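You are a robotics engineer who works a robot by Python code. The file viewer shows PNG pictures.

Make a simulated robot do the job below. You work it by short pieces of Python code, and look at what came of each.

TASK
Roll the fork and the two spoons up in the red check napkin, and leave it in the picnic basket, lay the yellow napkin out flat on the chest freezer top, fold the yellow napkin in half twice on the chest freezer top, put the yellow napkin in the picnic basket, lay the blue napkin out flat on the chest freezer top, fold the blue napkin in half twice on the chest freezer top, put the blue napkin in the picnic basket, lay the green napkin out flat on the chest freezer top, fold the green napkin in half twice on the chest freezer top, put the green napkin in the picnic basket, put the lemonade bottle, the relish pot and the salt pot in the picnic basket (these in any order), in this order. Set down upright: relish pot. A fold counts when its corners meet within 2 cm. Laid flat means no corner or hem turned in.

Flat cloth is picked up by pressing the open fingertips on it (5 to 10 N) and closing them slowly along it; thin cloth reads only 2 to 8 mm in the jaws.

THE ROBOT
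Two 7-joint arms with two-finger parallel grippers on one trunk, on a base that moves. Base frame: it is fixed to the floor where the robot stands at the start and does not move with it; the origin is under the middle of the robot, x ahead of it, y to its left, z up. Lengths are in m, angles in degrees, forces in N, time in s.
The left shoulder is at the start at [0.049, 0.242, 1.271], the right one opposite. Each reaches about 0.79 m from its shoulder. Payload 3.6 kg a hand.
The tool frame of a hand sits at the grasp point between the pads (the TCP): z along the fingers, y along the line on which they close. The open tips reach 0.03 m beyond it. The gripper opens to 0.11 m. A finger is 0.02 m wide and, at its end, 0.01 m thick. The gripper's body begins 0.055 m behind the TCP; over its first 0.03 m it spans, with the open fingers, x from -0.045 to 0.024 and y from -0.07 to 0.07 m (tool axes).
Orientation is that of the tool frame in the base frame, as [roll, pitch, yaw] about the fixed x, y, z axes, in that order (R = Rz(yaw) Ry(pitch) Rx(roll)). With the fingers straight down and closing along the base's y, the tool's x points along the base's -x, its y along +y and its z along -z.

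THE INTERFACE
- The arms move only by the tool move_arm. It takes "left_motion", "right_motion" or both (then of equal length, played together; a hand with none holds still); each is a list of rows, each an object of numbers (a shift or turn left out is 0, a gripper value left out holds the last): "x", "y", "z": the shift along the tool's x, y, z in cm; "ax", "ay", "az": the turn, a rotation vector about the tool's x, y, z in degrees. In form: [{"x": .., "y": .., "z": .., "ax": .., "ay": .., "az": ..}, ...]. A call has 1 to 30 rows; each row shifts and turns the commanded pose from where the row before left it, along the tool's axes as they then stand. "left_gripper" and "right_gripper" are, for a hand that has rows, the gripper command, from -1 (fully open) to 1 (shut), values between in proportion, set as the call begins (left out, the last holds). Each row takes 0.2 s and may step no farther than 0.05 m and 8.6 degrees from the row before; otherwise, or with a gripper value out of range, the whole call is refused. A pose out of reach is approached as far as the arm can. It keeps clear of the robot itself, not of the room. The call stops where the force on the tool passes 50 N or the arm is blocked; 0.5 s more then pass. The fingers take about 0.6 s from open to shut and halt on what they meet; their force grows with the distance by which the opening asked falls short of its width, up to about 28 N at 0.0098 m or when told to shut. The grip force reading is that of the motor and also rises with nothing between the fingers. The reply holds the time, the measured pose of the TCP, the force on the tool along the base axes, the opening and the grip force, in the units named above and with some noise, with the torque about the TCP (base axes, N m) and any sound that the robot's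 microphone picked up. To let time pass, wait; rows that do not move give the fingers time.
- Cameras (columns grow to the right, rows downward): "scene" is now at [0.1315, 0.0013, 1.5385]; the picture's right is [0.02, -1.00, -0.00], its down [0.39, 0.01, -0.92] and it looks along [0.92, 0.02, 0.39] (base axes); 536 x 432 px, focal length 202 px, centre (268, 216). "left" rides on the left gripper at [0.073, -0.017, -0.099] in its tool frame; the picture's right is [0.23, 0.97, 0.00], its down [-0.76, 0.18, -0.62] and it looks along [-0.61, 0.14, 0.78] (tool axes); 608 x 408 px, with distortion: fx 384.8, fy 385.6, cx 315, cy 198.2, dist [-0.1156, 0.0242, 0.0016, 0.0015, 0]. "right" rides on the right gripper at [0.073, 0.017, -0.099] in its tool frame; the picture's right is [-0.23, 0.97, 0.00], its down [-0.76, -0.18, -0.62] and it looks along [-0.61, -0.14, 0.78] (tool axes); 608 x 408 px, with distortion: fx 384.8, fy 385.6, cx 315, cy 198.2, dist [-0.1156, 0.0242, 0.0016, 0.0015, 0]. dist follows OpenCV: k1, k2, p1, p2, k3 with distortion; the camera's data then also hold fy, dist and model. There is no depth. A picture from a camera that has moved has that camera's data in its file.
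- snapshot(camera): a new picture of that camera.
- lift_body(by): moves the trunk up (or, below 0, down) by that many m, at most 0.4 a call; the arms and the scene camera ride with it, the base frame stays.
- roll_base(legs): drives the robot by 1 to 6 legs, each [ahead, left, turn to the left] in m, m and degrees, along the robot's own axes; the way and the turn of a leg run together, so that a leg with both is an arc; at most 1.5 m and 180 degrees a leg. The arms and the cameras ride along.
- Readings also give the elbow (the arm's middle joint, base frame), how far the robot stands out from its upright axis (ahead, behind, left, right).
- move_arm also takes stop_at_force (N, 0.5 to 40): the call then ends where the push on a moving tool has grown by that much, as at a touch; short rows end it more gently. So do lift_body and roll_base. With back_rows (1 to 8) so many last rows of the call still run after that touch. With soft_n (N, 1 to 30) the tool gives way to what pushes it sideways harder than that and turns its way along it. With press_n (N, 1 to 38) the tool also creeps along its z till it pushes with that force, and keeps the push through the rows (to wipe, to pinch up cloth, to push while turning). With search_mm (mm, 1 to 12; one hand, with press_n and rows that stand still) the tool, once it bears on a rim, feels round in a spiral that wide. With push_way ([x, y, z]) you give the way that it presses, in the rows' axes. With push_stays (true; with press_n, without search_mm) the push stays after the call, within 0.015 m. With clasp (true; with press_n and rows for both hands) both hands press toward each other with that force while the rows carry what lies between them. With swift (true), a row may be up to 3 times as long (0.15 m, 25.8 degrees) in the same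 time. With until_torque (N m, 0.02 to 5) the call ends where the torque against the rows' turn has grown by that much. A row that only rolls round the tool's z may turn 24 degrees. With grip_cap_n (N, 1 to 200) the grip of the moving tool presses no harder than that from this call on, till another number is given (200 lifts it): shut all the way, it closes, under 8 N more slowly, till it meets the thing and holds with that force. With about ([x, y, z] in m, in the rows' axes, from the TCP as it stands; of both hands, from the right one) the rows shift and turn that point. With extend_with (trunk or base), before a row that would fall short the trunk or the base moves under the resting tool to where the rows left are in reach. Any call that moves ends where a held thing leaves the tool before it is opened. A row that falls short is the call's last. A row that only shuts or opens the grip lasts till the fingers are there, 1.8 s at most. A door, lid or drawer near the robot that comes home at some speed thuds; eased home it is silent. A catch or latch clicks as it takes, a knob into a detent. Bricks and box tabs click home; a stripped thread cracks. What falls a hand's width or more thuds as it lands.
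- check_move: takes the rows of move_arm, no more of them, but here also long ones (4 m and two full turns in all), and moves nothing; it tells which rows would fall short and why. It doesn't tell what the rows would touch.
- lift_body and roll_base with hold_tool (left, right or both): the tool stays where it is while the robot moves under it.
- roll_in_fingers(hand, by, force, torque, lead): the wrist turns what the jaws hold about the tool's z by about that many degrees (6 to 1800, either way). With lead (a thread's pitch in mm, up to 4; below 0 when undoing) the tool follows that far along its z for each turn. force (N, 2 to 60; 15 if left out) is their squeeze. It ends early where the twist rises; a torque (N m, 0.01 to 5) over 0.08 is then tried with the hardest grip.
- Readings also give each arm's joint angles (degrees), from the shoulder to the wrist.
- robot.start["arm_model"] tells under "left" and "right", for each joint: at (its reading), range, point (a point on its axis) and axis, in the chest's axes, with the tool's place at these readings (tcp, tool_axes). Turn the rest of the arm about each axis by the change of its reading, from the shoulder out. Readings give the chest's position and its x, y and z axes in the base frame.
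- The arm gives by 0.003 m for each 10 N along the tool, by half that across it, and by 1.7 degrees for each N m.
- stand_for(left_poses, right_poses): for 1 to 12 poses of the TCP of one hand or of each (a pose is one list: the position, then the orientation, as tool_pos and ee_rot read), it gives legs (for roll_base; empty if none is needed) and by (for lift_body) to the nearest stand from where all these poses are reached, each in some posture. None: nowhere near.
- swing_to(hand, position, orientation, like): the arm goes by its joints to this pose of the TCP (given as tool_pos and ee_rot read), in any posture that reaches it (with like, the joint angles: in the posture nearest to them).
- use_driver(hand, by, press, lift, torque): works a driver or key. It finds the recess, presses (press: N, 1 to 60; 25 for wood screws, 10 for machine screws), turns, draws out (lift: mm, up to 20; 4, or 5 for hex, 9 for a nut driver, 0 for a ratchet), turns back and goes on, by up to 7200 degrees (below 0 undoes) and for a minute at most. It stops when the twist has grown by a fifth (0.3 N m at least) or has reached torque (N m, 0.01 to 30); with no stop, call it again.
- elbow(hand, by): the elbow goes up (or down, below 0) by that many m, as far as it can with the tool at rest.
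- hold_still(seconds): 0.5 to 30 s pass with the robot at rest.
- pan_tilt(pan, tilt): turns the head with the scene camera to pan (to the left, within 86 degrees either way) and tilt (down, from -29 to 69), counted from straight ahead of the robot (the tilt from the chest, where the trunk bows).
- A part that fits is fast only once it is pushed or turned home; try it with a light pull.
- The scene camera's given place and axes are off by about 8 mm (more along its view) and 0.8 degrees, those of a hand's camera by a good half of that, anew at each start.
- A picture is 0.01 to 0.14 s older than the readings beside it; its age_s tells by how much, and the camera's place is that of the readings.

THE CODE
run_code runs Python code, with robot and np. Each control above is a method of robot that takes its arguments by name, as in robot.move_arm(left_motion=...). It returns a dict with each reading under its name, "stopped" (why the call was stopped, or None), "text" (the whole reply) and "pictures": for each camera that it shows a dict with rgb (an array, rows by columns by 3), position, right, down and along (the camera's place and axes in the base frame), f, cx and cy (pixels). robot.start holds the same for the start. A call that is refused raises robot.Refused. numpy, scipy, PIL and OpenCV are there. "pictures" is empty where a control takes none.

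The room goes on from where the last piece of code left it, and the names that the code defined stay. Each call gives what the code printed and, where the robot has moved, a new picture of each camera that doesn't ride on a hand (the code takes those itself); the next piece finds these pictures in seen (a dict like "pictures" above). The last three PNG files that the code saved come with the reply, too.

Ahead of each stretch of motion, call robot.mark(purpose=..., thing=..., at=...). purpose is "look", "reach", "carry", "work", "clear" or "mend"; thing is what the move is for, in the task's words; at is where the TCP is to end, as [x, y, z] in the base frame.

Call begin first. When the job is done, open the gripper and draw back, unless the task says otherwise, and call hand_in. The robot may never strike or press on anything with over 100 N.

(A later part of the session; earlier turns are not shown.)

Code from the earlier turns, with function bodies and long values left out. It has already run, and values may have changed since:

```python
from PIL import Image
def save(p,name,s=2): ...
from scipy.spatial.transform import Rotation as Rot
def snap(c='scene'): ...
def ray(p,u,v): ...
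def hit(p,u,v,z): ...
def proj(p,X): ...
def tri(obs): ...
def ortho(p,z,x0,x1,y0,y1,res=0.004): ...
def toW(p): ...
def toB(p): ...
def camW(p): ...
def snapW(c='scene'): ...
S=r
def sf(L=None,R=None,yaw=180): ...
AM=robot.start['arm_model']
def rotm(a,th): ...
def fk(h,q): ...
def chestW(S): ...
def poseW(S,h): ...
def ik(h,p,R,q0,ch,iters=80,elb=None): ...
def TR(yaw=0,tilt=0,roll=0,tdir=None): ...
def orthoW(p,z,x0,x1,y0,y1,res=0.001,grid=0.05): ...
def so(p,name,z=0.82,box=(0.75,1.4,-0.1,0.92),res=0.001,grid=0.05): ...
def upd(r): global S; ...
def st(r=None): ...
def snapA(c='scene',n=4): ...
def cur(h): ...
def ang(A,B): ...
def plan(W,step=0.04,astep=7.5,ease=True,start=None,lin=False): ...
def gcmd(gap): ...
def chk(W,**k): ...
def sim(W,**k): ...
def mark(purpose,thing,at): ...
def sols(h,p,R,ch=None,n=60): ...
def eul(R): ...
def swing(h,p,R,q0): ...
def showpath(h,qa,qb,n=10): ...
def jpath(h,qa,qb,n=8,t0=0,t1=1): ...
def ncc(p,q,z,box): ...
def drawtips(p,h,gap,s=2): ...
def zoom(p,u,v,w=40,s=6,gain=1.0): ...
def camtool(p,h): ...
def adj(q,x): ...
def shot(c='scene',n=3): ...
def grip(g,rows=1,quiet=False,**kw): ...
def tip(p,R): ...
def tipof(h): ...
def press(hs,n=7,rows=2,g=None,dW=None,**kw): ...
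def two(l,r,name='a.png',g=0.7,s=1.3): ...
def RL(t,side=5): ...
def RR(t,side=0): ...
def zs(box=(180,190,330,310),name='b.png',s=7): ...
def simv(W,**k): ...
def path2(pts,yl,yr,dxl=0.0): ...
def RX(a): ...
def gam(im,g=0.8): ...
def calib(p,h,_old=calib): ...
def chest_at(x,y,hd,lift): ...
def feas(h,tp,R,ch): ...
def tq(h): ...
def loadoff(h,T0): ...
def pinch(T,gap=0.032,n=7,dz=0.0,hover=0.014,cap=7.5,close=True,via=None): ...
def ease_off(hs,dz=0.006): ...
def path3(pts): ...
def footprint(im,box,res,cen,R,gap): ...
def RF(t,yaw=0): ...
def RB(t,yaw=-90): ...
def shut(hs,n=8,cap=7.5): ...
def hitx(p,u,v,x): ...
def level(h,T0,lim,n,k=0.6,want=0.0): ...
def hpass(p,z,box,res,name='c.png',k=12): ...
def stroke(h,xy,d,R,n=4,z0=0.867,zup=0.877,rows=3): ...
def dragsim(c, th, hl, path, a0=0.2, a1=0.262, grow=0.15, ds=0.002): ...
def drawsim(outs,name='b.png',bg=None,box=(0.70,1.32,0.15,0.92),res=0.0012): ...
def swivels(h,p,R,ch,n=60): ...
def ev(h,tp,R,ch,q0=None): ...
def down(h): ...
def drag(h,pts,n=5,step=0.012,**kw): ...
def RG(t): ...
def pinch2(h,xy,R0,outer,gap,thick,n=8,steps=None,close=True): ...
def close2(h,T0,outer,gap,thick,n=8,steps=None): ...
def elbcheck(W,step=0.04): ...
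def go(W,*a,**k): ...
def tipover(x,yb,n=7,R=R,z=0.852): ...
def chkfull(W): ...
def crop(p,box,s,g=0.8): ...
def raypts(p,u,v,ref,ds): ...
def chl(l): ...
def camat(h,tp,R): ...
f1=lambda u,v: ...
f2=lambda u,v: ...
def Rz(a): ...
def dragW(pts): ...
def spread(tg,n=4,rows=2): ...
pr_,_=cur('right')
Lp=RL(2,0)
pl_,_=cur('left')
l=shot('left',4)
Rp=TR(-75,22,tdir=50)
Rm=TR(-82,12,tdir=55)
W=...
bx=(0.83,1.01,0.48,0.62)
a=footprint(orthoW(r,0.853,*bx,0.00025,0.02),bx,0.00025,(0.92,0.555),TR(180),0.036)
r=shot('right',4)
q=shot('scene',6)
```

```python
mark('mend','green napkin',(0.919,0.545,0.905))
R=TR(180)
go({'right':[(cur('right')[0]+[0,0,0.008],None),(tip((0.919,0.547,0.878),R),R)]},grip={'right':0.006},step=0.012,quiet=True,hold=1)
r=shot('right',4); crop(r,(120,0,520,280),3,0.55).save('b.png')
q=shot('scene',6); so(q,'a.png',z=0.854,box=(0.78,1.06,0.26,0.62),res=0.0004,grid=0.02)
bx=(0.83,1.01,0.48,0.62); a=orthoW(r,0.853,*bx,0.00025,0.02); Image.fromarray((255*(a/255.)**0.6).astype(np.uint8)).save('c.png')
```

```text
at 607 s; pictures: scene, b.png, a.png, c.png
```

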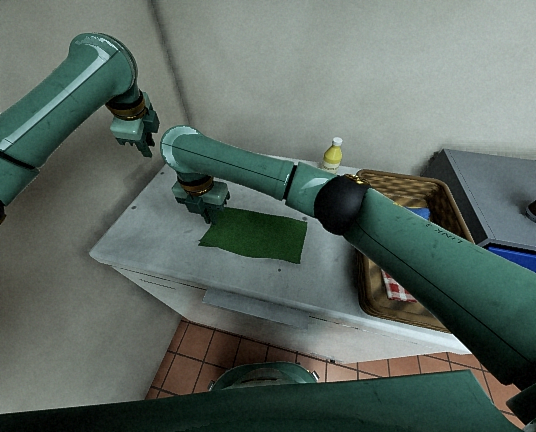

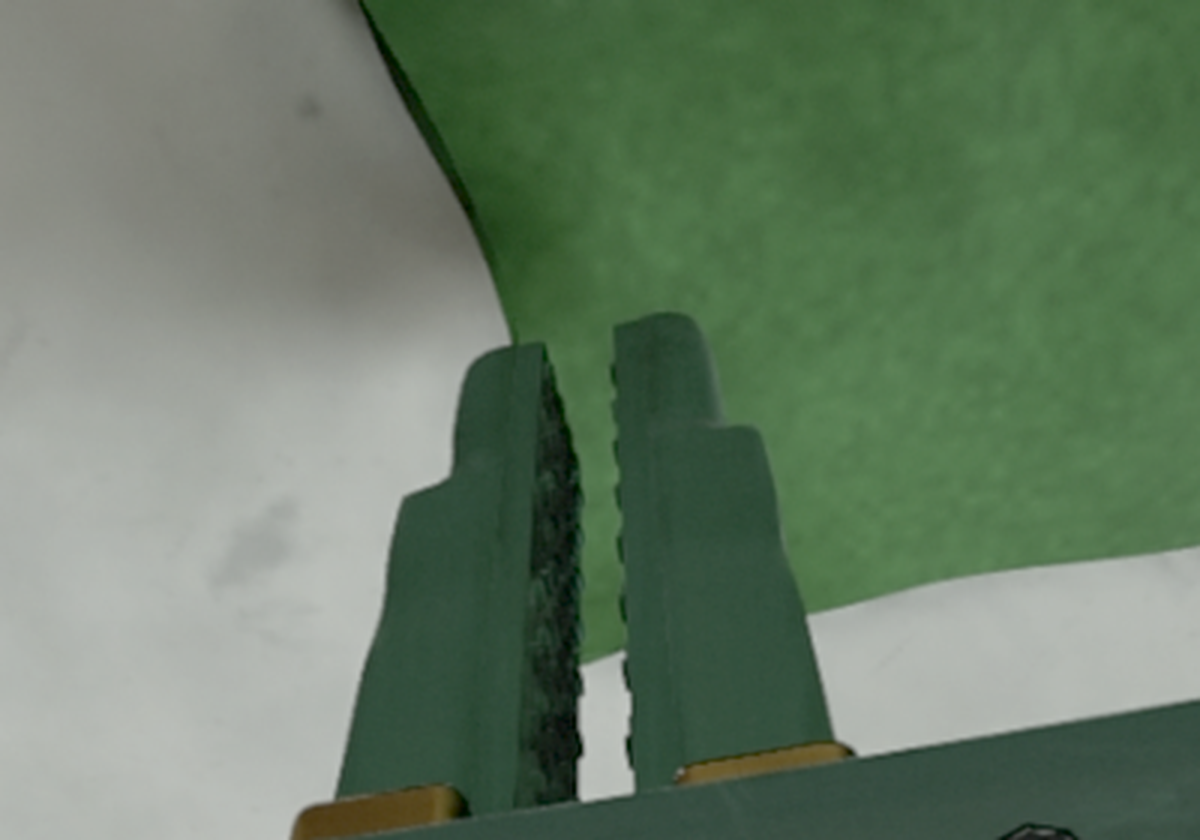

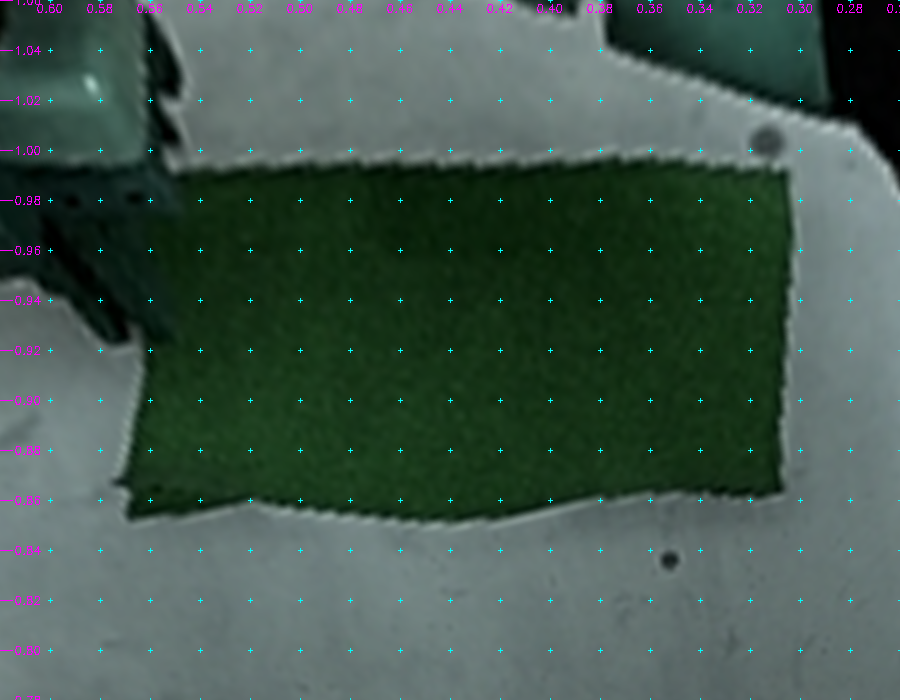

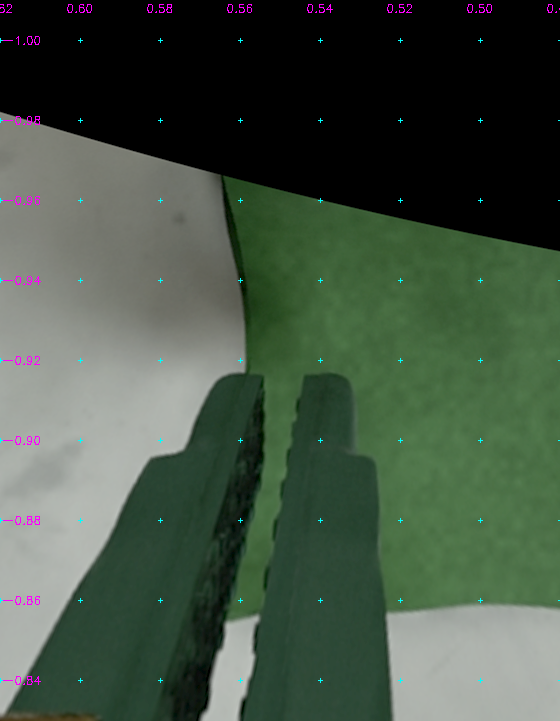

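```python
mark('mend','green napkin',(0.919,0.5425,0.882))
T0=pinch2('right',(0.919,0.5425),TR(180),-1,0.036,0.0006,close=False)
```

```text
press [('right', array([0.9181, 0.5431, 0.8507]), array([-1. ,  0.7, 11.2]), 0.0357, 0.0)] None 608.9
  load (+ = on outer) -0.022
at 609 s; pictures: scene
```

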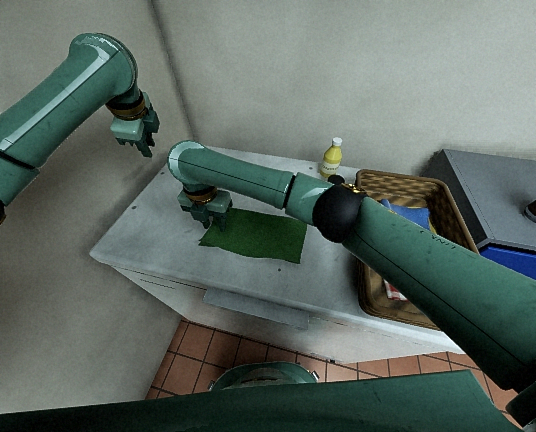

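```python
upd(robot.move_arm(right_motion=[{'ax':-0.55},{'x':0.0}],about=[0,0,0.03],press_n=8))
ld=-loadoff('right',T0)[0]; print(ld,loadoff('right',T0)[1])
if ld<0.002:
    close2('right',T0,-1,0.036,0.001,8)
    r=shot('right',4); crop(r,(120,0,520,280),3,0.55).save('b.png')
    q=shot('scene',6); so(q,'a.png',z=0.854,box=(0.78,1.06,0.26,0.62),res=0.0004,grid=0.02); st()
```

```text
-0.016613968896608346 -8.279323117550119
  g 0.0237 z 0.8501 load -0.0172 610.2
  g 0.0145 z 0.8502 load -0.0108 610.9
  g 0.0061 z 0.8505 load -0.0067 611.9
eased [('right', array([0.9183, 0.543 , 0.8537]), 0.0042, 28.0)]
t 612.7 stopped None | base [0.4864 0.2987] 17.6 chest [0.5376 0.3145 1.1715] pitch 9.3 out [0.67, 0.32, 0.46, 0.31]
  left [1.0128 0.7355 1.0287] z [ 0.24  0.29 -0.93] y [0.93 0.22 0.31] F [ 0.6  0.1 -0.5] gap 0.0239 g 0.1 elb [0.7  0.77 1.12] q [  86   31  -60   79   97 -128  -11]
  right [0.9183 0.5451 0.8836] z [ 0.   -0.07 -1.  ] y [ 0.   -1.    0.07] F [-0.1  0.5 -0.5] gap 0.0042 g 28.0 elb [0.86 0.27 1.07] q [  78  -15  -75   55  102 -121  -55]
at 613 s; pictures: scene, b.png, a.png
```

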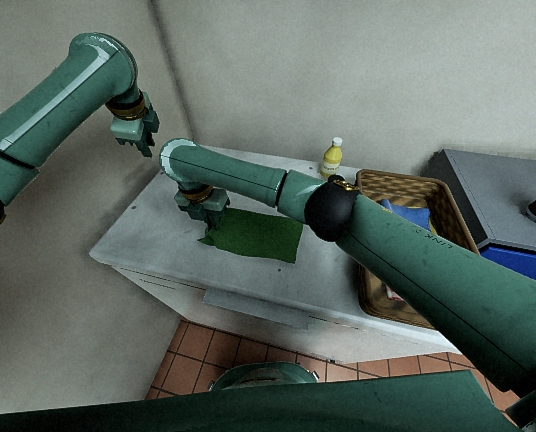

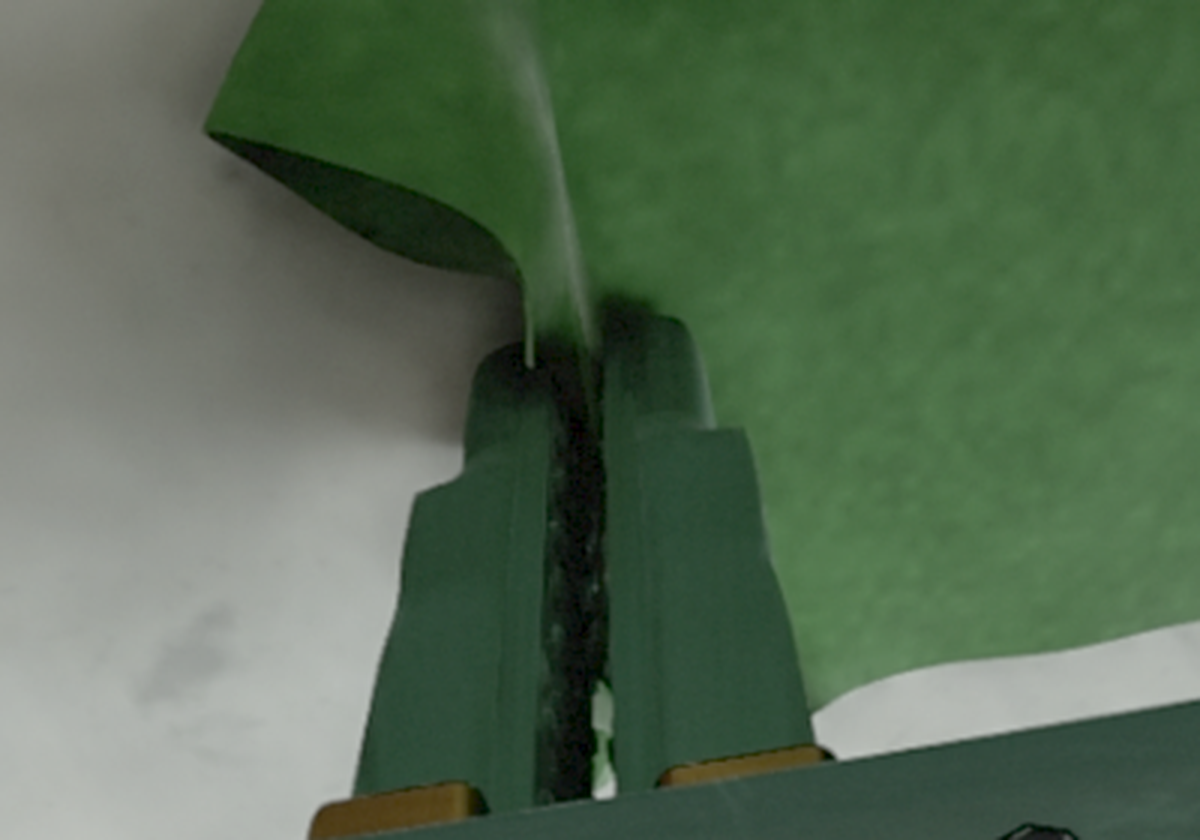

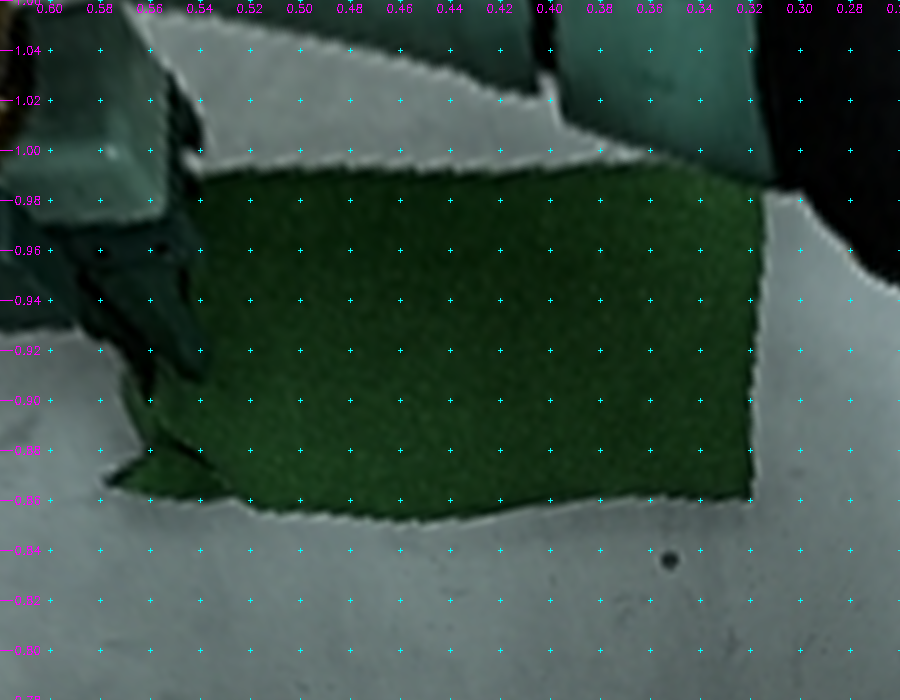

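```python
arc=[(0.920,0.520,0.895,2),(0.923,0.458,0.94,18),(0.926,0.395,0.903,33),(0.927,0.359,0.869,40)]
W={'right':[(tip((x,y,z),RG(t)),RG(t)) for x,y,z,t in arc]}
print(chkfull(W)); simv(W)
rows,poses=plan(W,step=0.02); qq=np.array(S['right_joint angles'])
for p,R in poses['right'][1:]:
    qq,e,pts=ik('right',p,R,qq,chestW(S)); print(p.round(3),pts[3].round(3),qq.round())
```

```text
every row is in reach
right err 0.0002 q [ 37.  38. -40. 120.  88. -87. -83.] elb [ 0.82 -0.04  0.95] maxY 0.257 minZ 0.951 margin j2 12
[0.919 0.541 0.892] [0.867 0.266 1.068] [  78.  -13.  -74.   59.  103. -122.  -53.]
[0.919 0.532 0.909] [0.88  0.248 1.069] [  79.   -9.  -73.   66.  106. -123.  -50.]
[0.92  0.52  0.924] [0.891 0.229 1.07 ] [  79.   -5.  -72.   73.  108. -124.  -47.]
[0.921 0.506 0.938] [0.902 0.205 1.067] [  79.   -0.  -71.   81.  108. -123.  -46.]
[0.921 0.491 0.95 ] [0.909 0.182 1.065] [  78.    4.  -69.   87.  108. -121.  -45.]
[0.922 0.475 0.96 ] [0.914 0.158 1.06 ] [  77.    9.  -67.   94.  108. -120.  -45.]
[0.923 0.457 0.968] [0.916 0.132 1.052] [  75.   13.  -64.  100.  107. -118.  -46.]
[0.923 0.438 0.967] [0.913 0.104 1.037] [  71.   18.  -61.  106.  104. -115.  -49.]
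[0.924 0.421 0.959] [0.904 0.079 1.019] [  66.   22.  -58.  110.  101. -112.  -52.]
[0.925 0.405 0.948] [0.891 0.055 1.002] [  61.   25.  -55.  114.   98. -108.  -57.]
[0.926 0.39  0.937] [0.876 0.032 0.986] [  56.   29.  -51.  116.   95. -104.  -62.]
[0.926 0.375 0.925] [0.859 0.01  0.972] [ 50.  32. -48. 118.  92. -99. -68.]
[0.927 0.36  0.913] [ 0.842 -0.009  0.962] [ 45.  34. -45. 120.  90. -95. -74.]
[0.927 0.346 0.899] [ 0.825 -0.027  0.954] [ 40.  37. -42. 120.  89. -90. -80.]
[0.927 0.34  0.892] [ 0.816 -0.035  0.951] [ 37.  38. -40. 120.  88. -87. -83.]
at 613 s; pictures: scene
```

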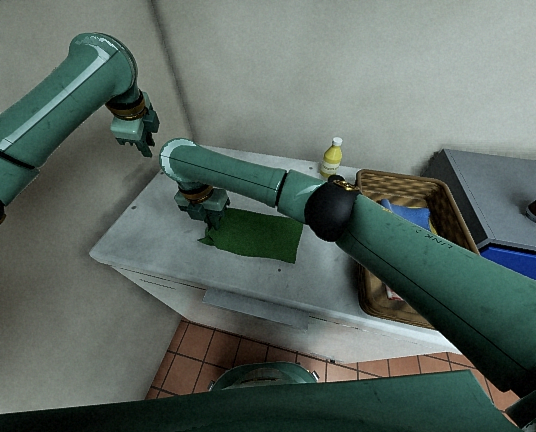

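```python
chH=(np.array([0.4883,0.2988,1.4218]),Rz(17.6)@Rot.from_euler('y',1.1,degrees=True).as_matrix())
qq=np.array([55,0,-95,50,85,-60,-70.])
for x,y,z,t in [(0.923,0.458,0.94,18),(0.925,0.425,0.93,26),(0.926,0.395,0.903,33),(0.927,0.359,0.869,40),(0.927,0.32,0.90,40),(0.93,0.30,0.92,20),(0.935,0.325,0.854,0)]:
    res=ev('right',(x,y,z),RG(t),chH,qq); qq=res[2].astype(float); print((x,y,z,t),res)
print(AM['right']['range'])
```

```text
(0.923, 0.458, 0.94, 18) ('ok', array([0.841, 0.135, 1.26 ]), array([ 60.,   9., -94.,  64.,  86., -61., -88.]), 'j2 32')
(0.925, 0.425, 0.93, 26) ('ok', array([0.84 , 0.079, 1.247]), array([ 56.,  19., -92.,  72.,  83., -50., -95.]), 'j2 42')
(0.926, 0.395, 0.903, 33) ('ok', array([0.824, 0.043, 1.228]), array([  50.,   25.,  -89.,   71.,   85.,  -39., -110.]), 'j2 47')
(0.927, 0.359, 0.869, 40) ('ok', array([0.797, 0.019, 1.203]), array([  41.,   28.,  -82.,   65.,  102.,  -32., -140.]), 'j7 31')
(0.927, 0.32, 0.9, 40) ('ok', array([ 0.801, -0.029,  1.226]), array([  43.,   37.,  -83.,   77.,  100.,  -32., -135.]), 'j7 37')
(0.93, 0.3, 0.92, 20) ('ok', array([ 0.838, -0.012,  1.266]), array([ 56.,  36., -95.,  85.,  83., -52., -96.]), 'j3 52')
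(0.935, 0.325, 0.854, 0) ('ok', array([0.832, 0.111, 1.239]), array([  56.,   13., -101.,   56.,   87.,  -67.,  -91.]), 'j2 35')
[[-66.0, 170.0], [-23.0, 147.0], [-147.0, 147.0], [2.0, 144.0], [-164.0, 164.0], [-164.0, 164.0], [-172.0, 172.0]]
at 613 s; pictures: none, as the robot has not moved
```

```python
mark('work','green napkin',tip((0.927,0.359,0.869),RG(40)))
W={'right':[(tip((x,y,z),RG(t)),RG(t)) for x,y,z,t in [(0.920,0.520,0.895,2),(0.9225,0.470,0.935,14)]]}
go(W,step=0.018,quiet=True)
upd(robot.lift_body(by=0.25,hold_tool='right')); st()
W={'right':[(tip((x,y,z),RG(t)),RG(t)) for x,y,z,t in [(0.924,0.435,0.932,23),(0.926,0.398,0.903,33)]]}
print(chkfull(W)); simv(W)
go(W,step=0.018,quiet=True,hold=1); st()
r=shot('right',4); crop(r,(0,0,608,408),2,0.55).save('b.png')
q=shot('scene',8); so(q,'a.png',z=0.854,box=(0.78,1.06,0.22,0.58),res=0.0004,grid=0.02)
bx=(0.83,1.01,0.27,0.47); a=orthoW(r,0.853,*bx,0.00025,0.02); Image.fromarray((255*(a/255.)**0.6).astype(np.uint8)).save('c.png')
```

```text
t 619.1 stopped None | base [0.4864 0.2987] 17.6 chest [0.4887 0.2989 1.4197] pitch 1.1 out [0.67, 0.32, 0.41, 0.3]
  left [1.0128 0.736  1.2785] z [ 0.25  0.29 -0.92] y [0.92 0.22 0.31] F [ 0.6 -0.1 -0.5] gap 0.0239 g 0.1 elb [0.69 0.71 1.38] q [  80   22  -57   59   86 -119  -26]
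  right [0.9228 0.4635 0.9639] z [-0.    0.24 -0.97] y [ 0.   -0.97 -0.24] F [-0.2 -0.  -0.6] gap 0.004 g 27.5 elb [0.8  0.17 1.22] q [ 48   1 -68  56  72 -81 -91]
every row is in reach
right err 0.0002 q [  35.   20.  -61.   72.   76.  -57. -114.] elb [0.78 0.05 1.18] maxY 0.139 minZ 1.176 margin j2 29
t 620.8 stopped None | base [0.4864 0.2987] 17.6 chest [0.4885 0.2987 1.4198] pitch 1.1 out [0.67, 0.32, 0.41, 0.4]
  left [1.0119 0.7352 1.2787] z [ 0.25  0.29 -0.92] y [0.92 0.21 0.31] F [ 0.5 -0.2 -0.4] gap 0.0239 g 0.1 elb [0.69 0.71 1.38] q [  80   22  -57   59   86 -120  -26]
  right [0.9266 0.3812 0.9279] z [ 0.    0.55 -0.84] y [ 0.   -0.84 -0.55] F [-0.5  0.7 -0.3] gap 0.004 g 27.7 elb [0.77 0.05 1.18] q [  34   20  -60   72   76  -57 -114]
at 622 s; pictures: scene, b.png, a.png, c.png
```

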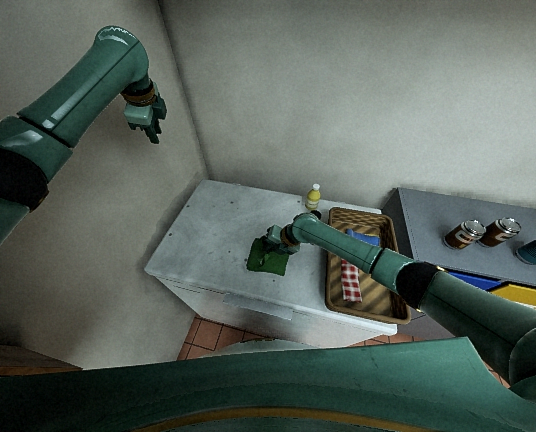

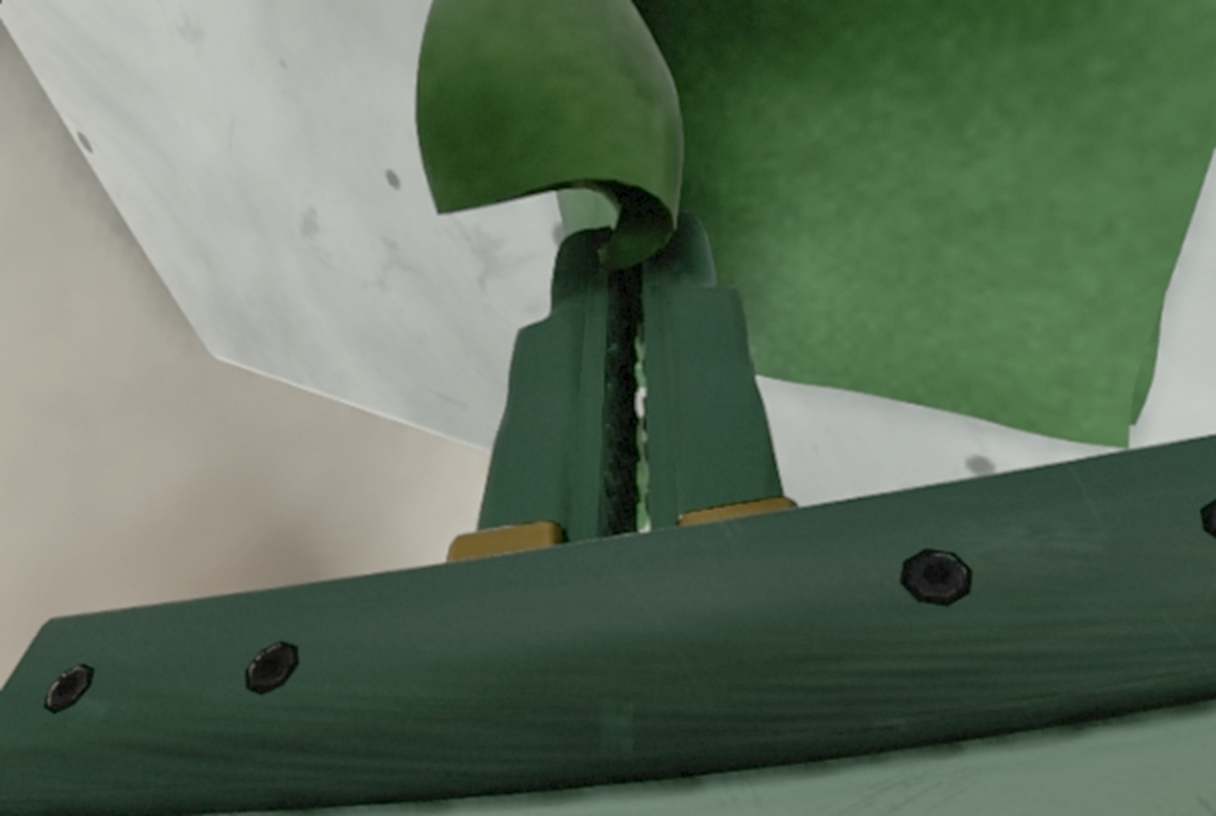

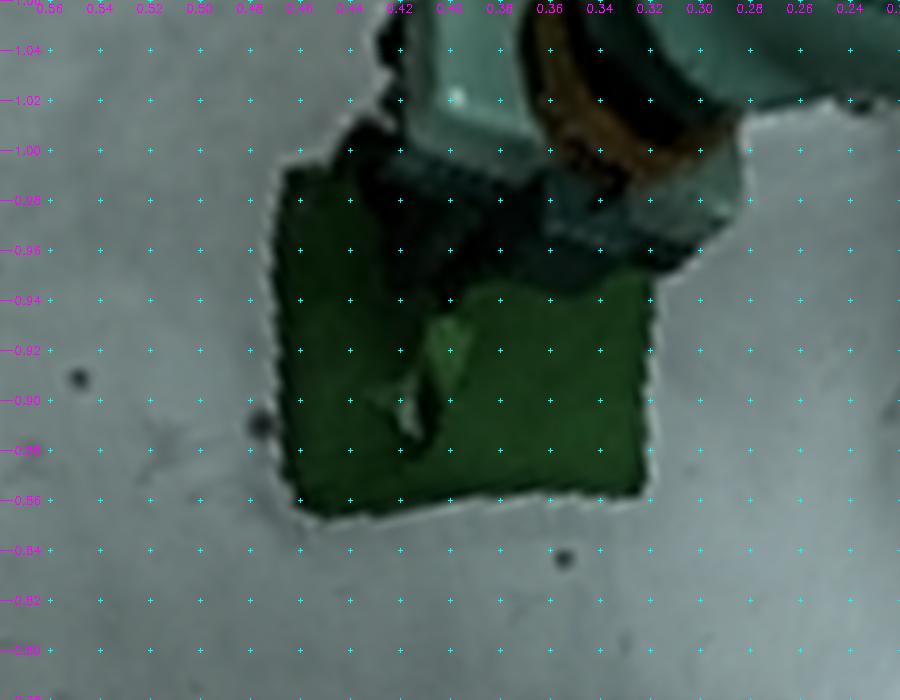

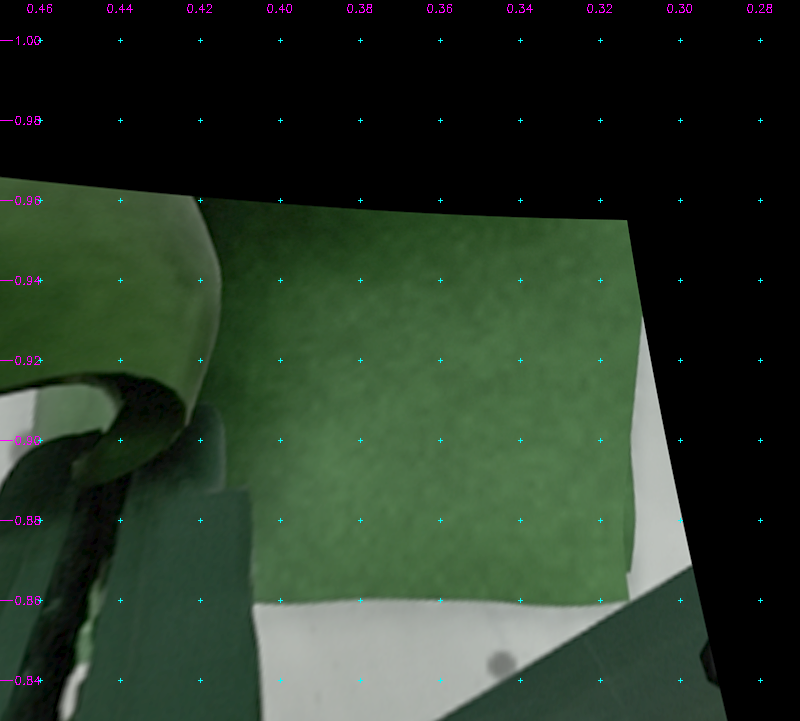

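```python
W={'right':[(tip((x,y,z),RG(t)),RG(t)) for x,y,z,t in [(0.927,0.378,0.882,38),(0.927,0.361,0.870,40)]]}
print(chkfull(W))
go(W,step=0.012,quiet=True,hold=1); st()
r=shot('right',4); crop(r,(0,0,608,408),2,0.55).save('b.png')
q=shot('scene',10); Image.fromarray((255*(orthoW(q,0.857,0.78,1.06,0.22,0.58,0.0004,0.02)/255.)**0.6).astype(np.uint8)).save('a.png')
bx=(0.83,1.01,0.27,0.47); a=orthoW(r,0.857,*bx,0.00025,0.02); Image.fromarray((255*(a/255.)**0.6).astype(np.uint8)).save('c.png')
```

```text
every row is in reach
t 623.1 stopped None | base [0.4864 0.2987] 17.6 chest [0.4885 0.2985 1.4198] pitch 1.1 out [0.67, 0.32, 0.41, 0.42]
  left [1.012  0.735  1.2788] z [ 0.25  0.29 -0.92] y [0.92 0.21 0.31] F [ 0.6 -0.2 -0.2] gap 0.0239 g 0.0 elb [0.69 0.71 1.38] q [  80   22  -57   59   86 -120  -26]
  right [0.9261 0.3415 0.8931] z [ 0.    0.64 -0.77] y [-0.   -0.77 -0.64] F [-0.3  0.3 -0.1] gap 0.004 g 28.0 elb [0.75 0.02 1.16] q [  28   23  -56   66   86  -48 -136]
at 623 s; pictures: scene, b.png, a.png, c.png
```

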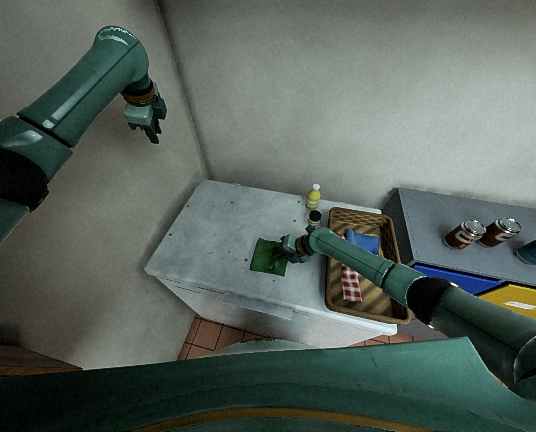

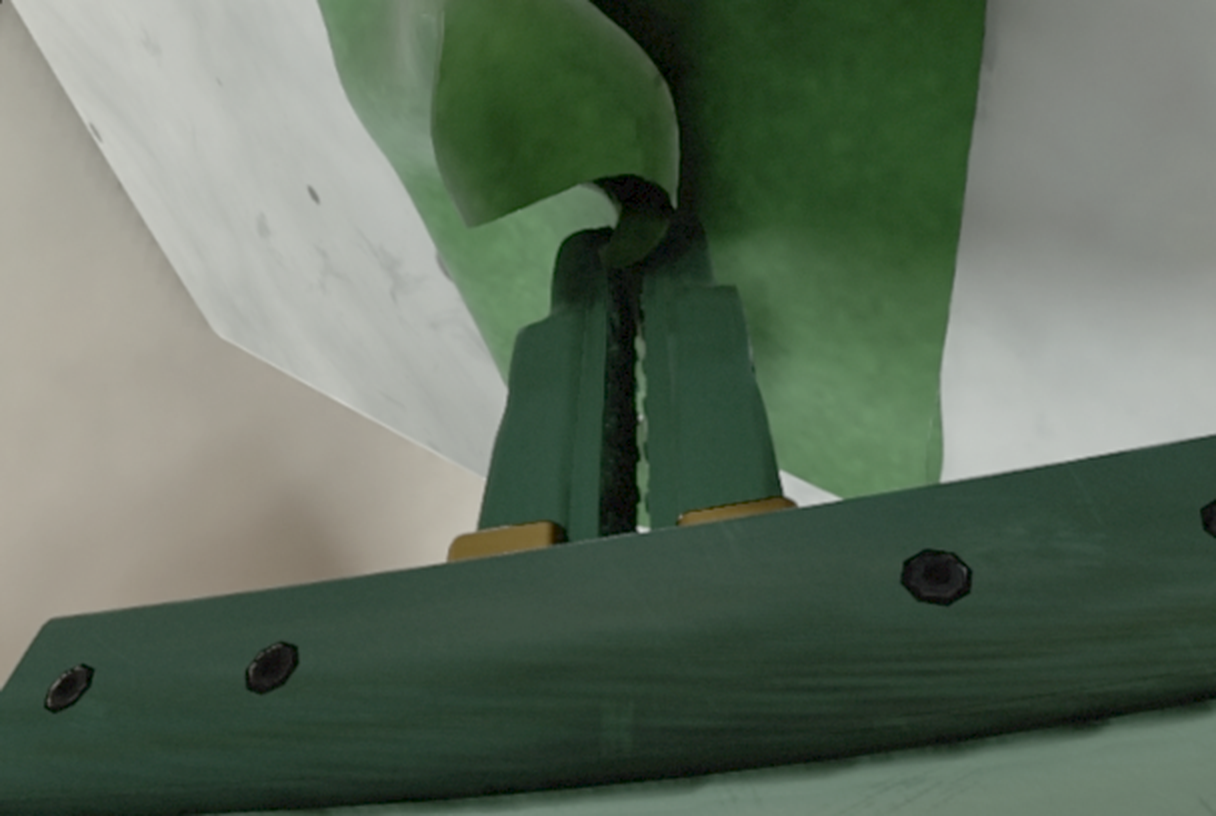

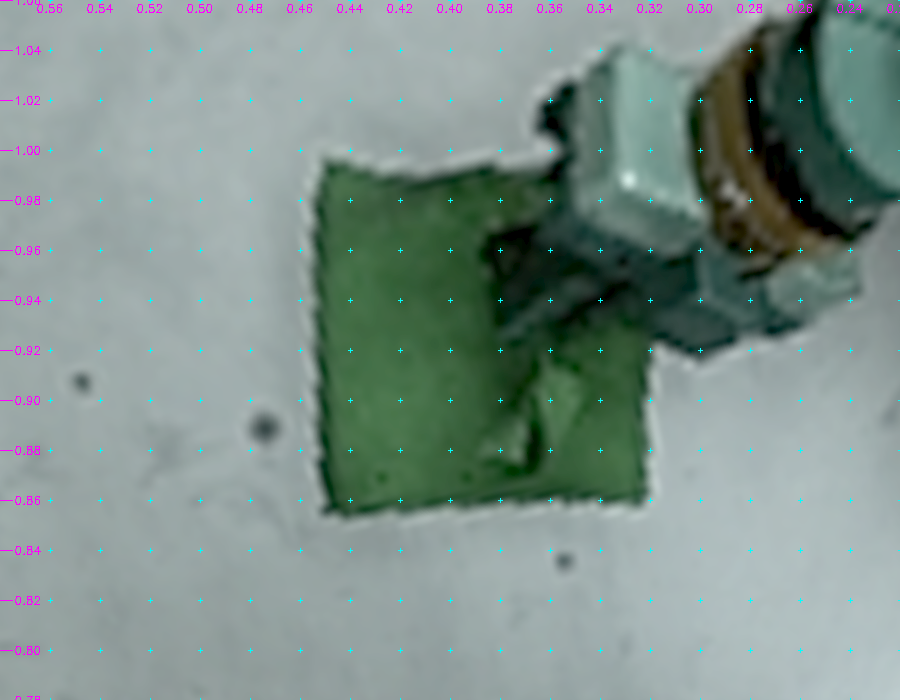

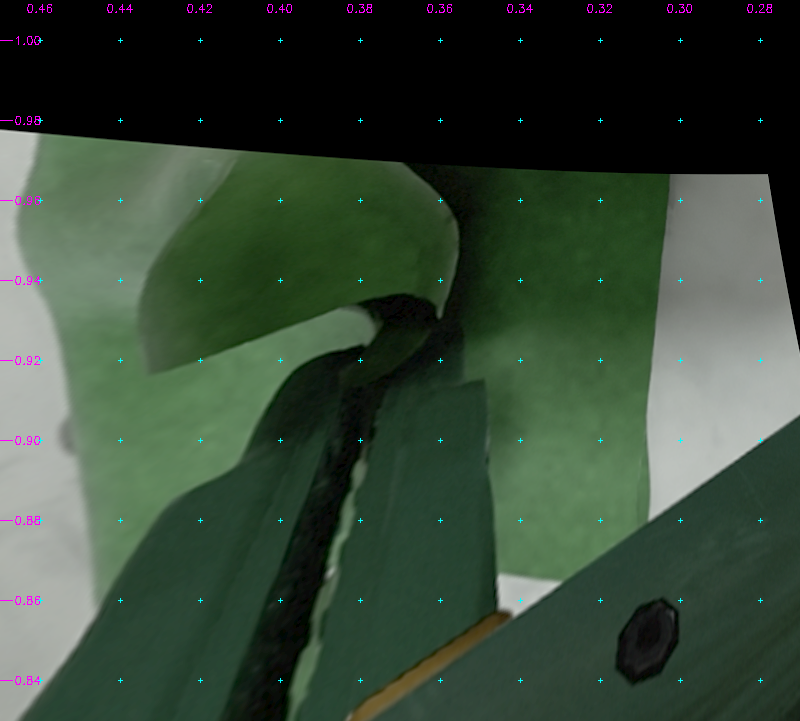

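```python
R=RG(40)
go({'right':[(tip((0.927,0.357,0.869),R),R)]},step=0.012,quiet=True)
mark('clear','green napkin',(0.927,0.30,0.892))
grip({'right':0.022},rows=2,quiet=True)
W={'right':[(tip((0.927,y,z),RG(t)),RG(t)) for y,z,t in [(0.343,0.869,33),(0.325,0.866,17),(0.303,0.863,6)]]}
print(chkfull(W))
go(W,step=0.01,quiet=True,hold=1); st()
r=shot('right',4); crop(r,(0,0,608,408),2,0.55).save('b.png')
q=shot('scene',10); Image.fromarray((255*(orthoW(q,0.857,0.78,1.06,0.22,0.58,0.0004,0.02)/255.)**0.6).astype(np.uint8)).save('a.png')
```

```text
every row is in reach
t 626.6 stopped None | base [0.4864 0.2986] 17.6 chest [0.4885 0.2987 1.4198] pitch 1.1 out [0.67, 0.32, 0.41, 0.4]
  left [1.012  0.7351 1.2788] z [ 0.25  0.29 -0.92] y [0.92 0.21 0.31] F [ 0.5 -0.  -0.4] gap 0.0239 g 0.1 elb [0.69 0.71 1.38] q [  80   22  -57   59   86 -120  -26]
  right [0.9276 0.3003 0.8933] z [-0.   0.1 -1. ] y [ 0.  -1.  -0.1] F [-0.2  0.5 -0.4] gap 0.0218 g 0.1 elb [0.79 0.05 1.19] q [ 39  21 -69  69  70 -80 -95]
at 627 s; pictures: scene, b.png, a.png
```

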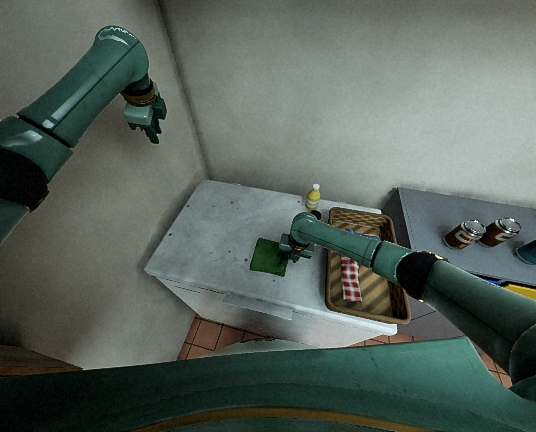

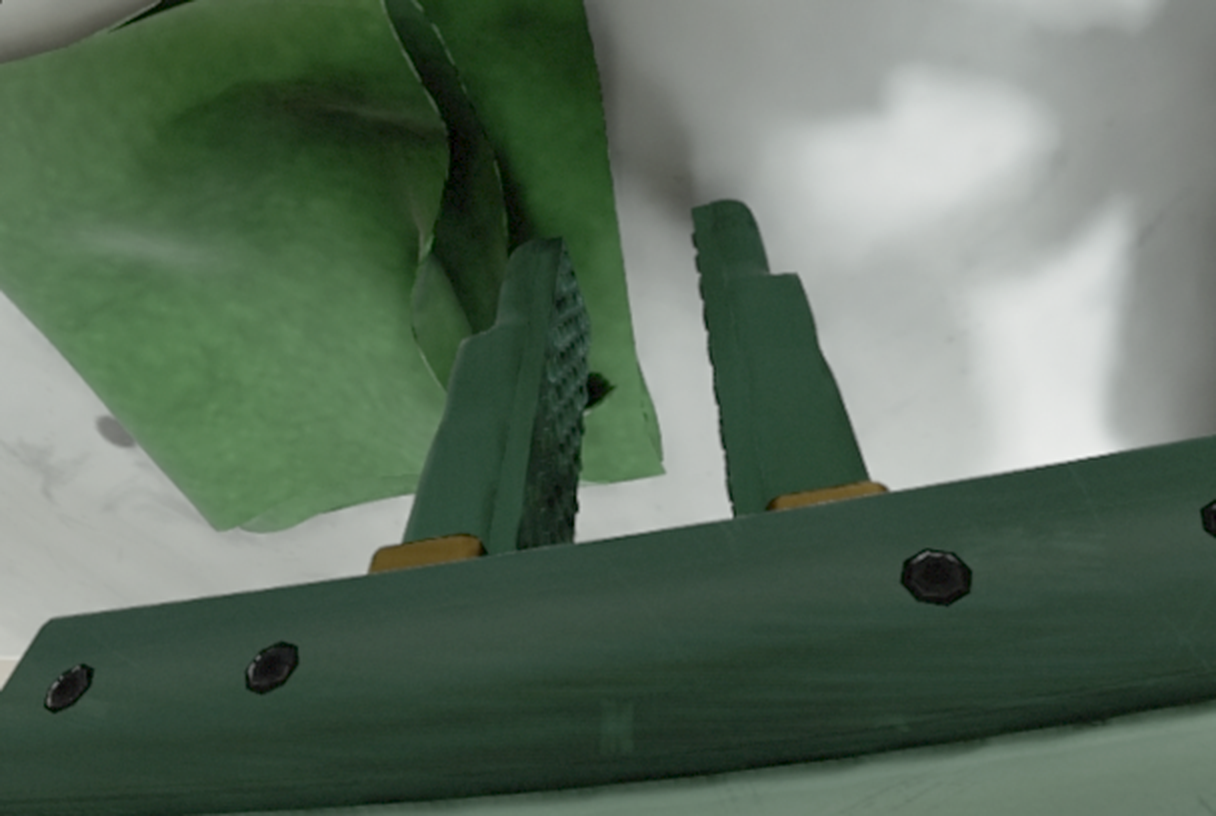

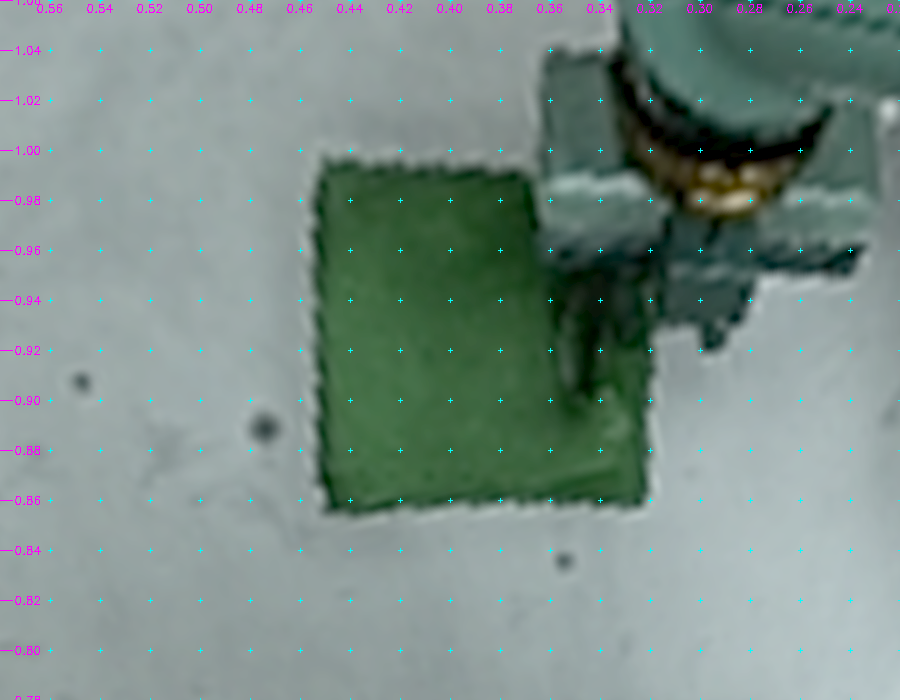

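```python
mark('mend','green napkin',(0.92,0.378,0.915))
R=TR(180)
go({'right':[(tip((0.927,0.303,0.885),RG(5)),RG(5)),(tip((0.926,0.335,0.903),RG(2)),RG(2)),(tip((0.924,0.378,0.892),R),R)]},grip={'right':0.0},step=0.018,quiet=True,hold=1)
r2_=shot('right',6); crop(r2_,(200,0,560,300),3,0.55).save('b.png'); crop(r,(160,0,400,280),3,0.55).save('c.png')
bx=(0.83,1.01,0.27,0.47); a=orthoW(r2_,0.855,*bx,0.00025,0.02); Image.fromarray((255*(a/255.)**0.6).astype(np.uint8)).save('a.png'); print(r2_['position'],r['position'])
```

```text
[0.9916 0.3626 1.0184] [0.9953 0.2763 0.9877]
at 628 s; pictures: scene, b.png, c.png, a.png
```

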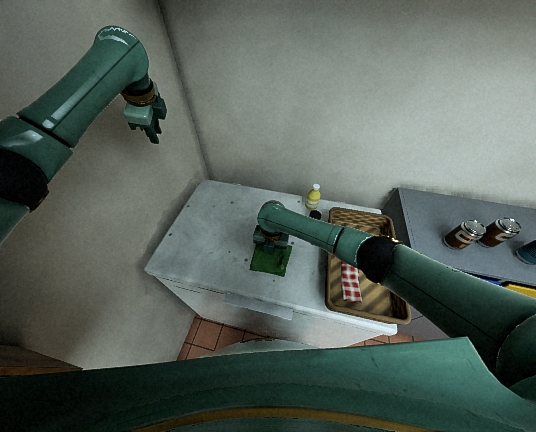

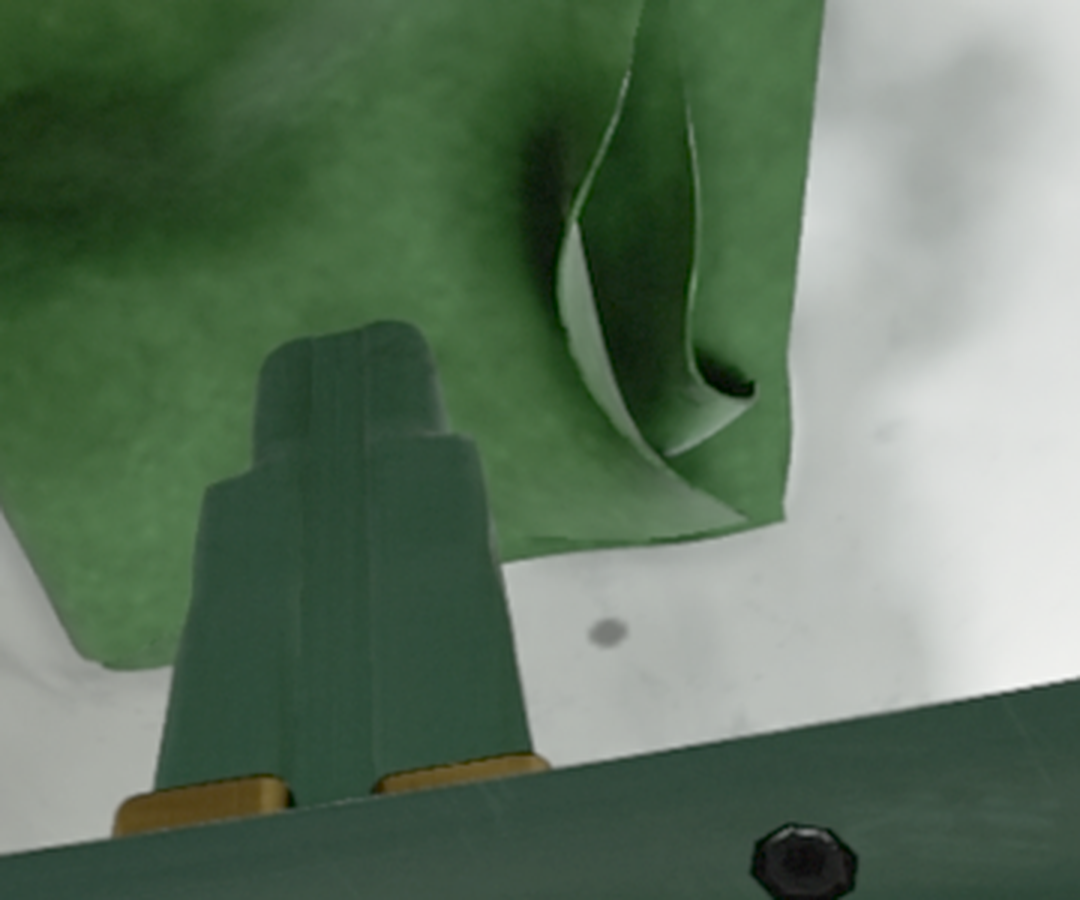

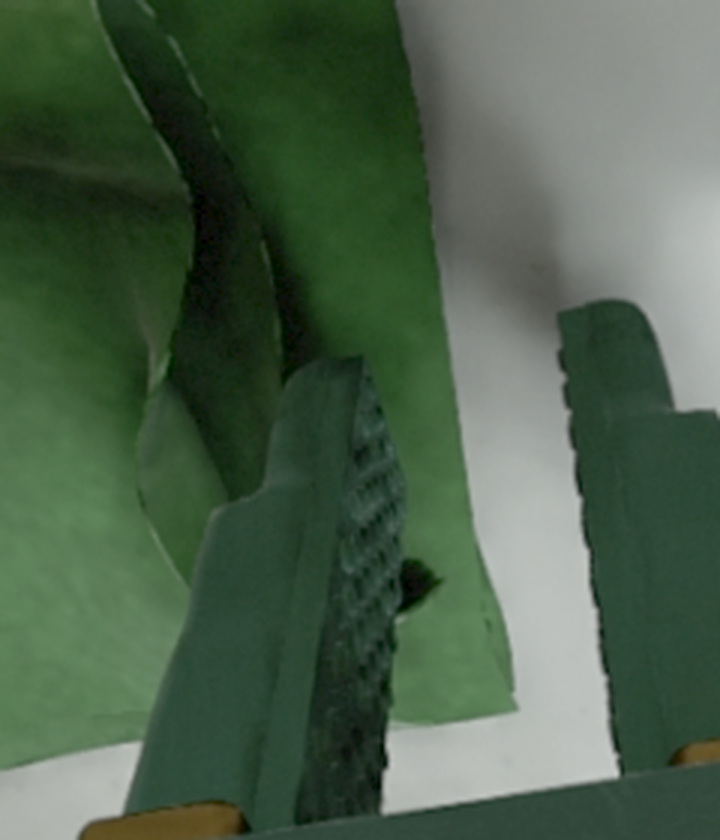

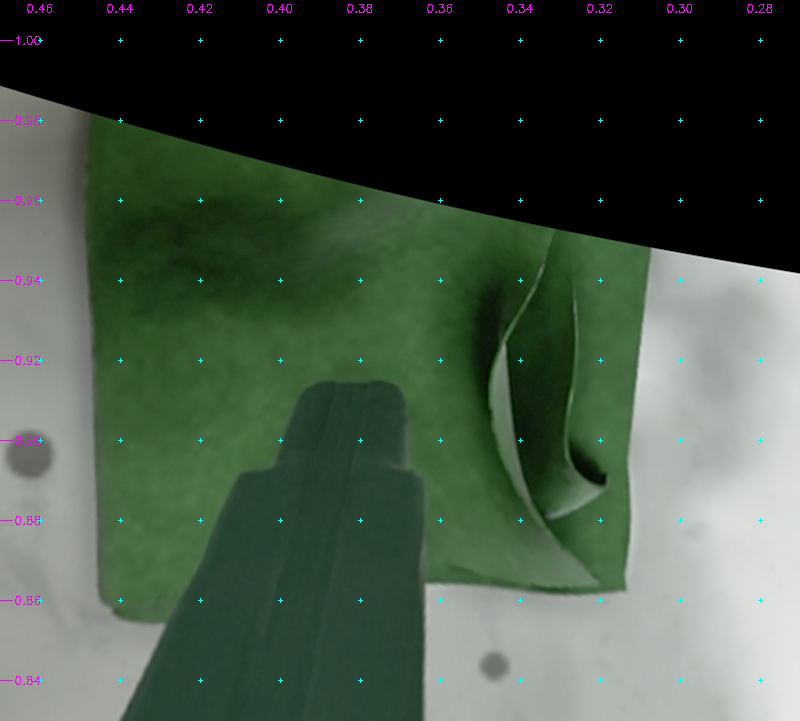

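```python
f1=lambda u,v:(r,160+u/3-.5,v/3-.5); f2=lambda u,v:(r2_,200+u/3-.5,v/3-.5)
print('B corner',tri([f1(519,708),f2(786,520)]))
print('C tip',tri([f1(443,580),f2(757,393)]))
print('D kink',tri([f1(165,378),f2(573,220)]))
crop(r2_,(370,80,490,190),9,0.5).save('a.png')
q=shot('scene',12); crop(q,(243,228,303,284),16,0.5).save('b.png')
```

```text
B corner (array([0.8589, 0.312 , 0.8498]), [0.0003, 0.0003])
C tip (array([0.8886, 0.3176, 0.8516]), [0.0011, 0.0011])
D kink (array([0.9297, 0.345 , 0.8576]), [0.0038, 0.0038])
at 628 s; pictures: a.png, b.png
```

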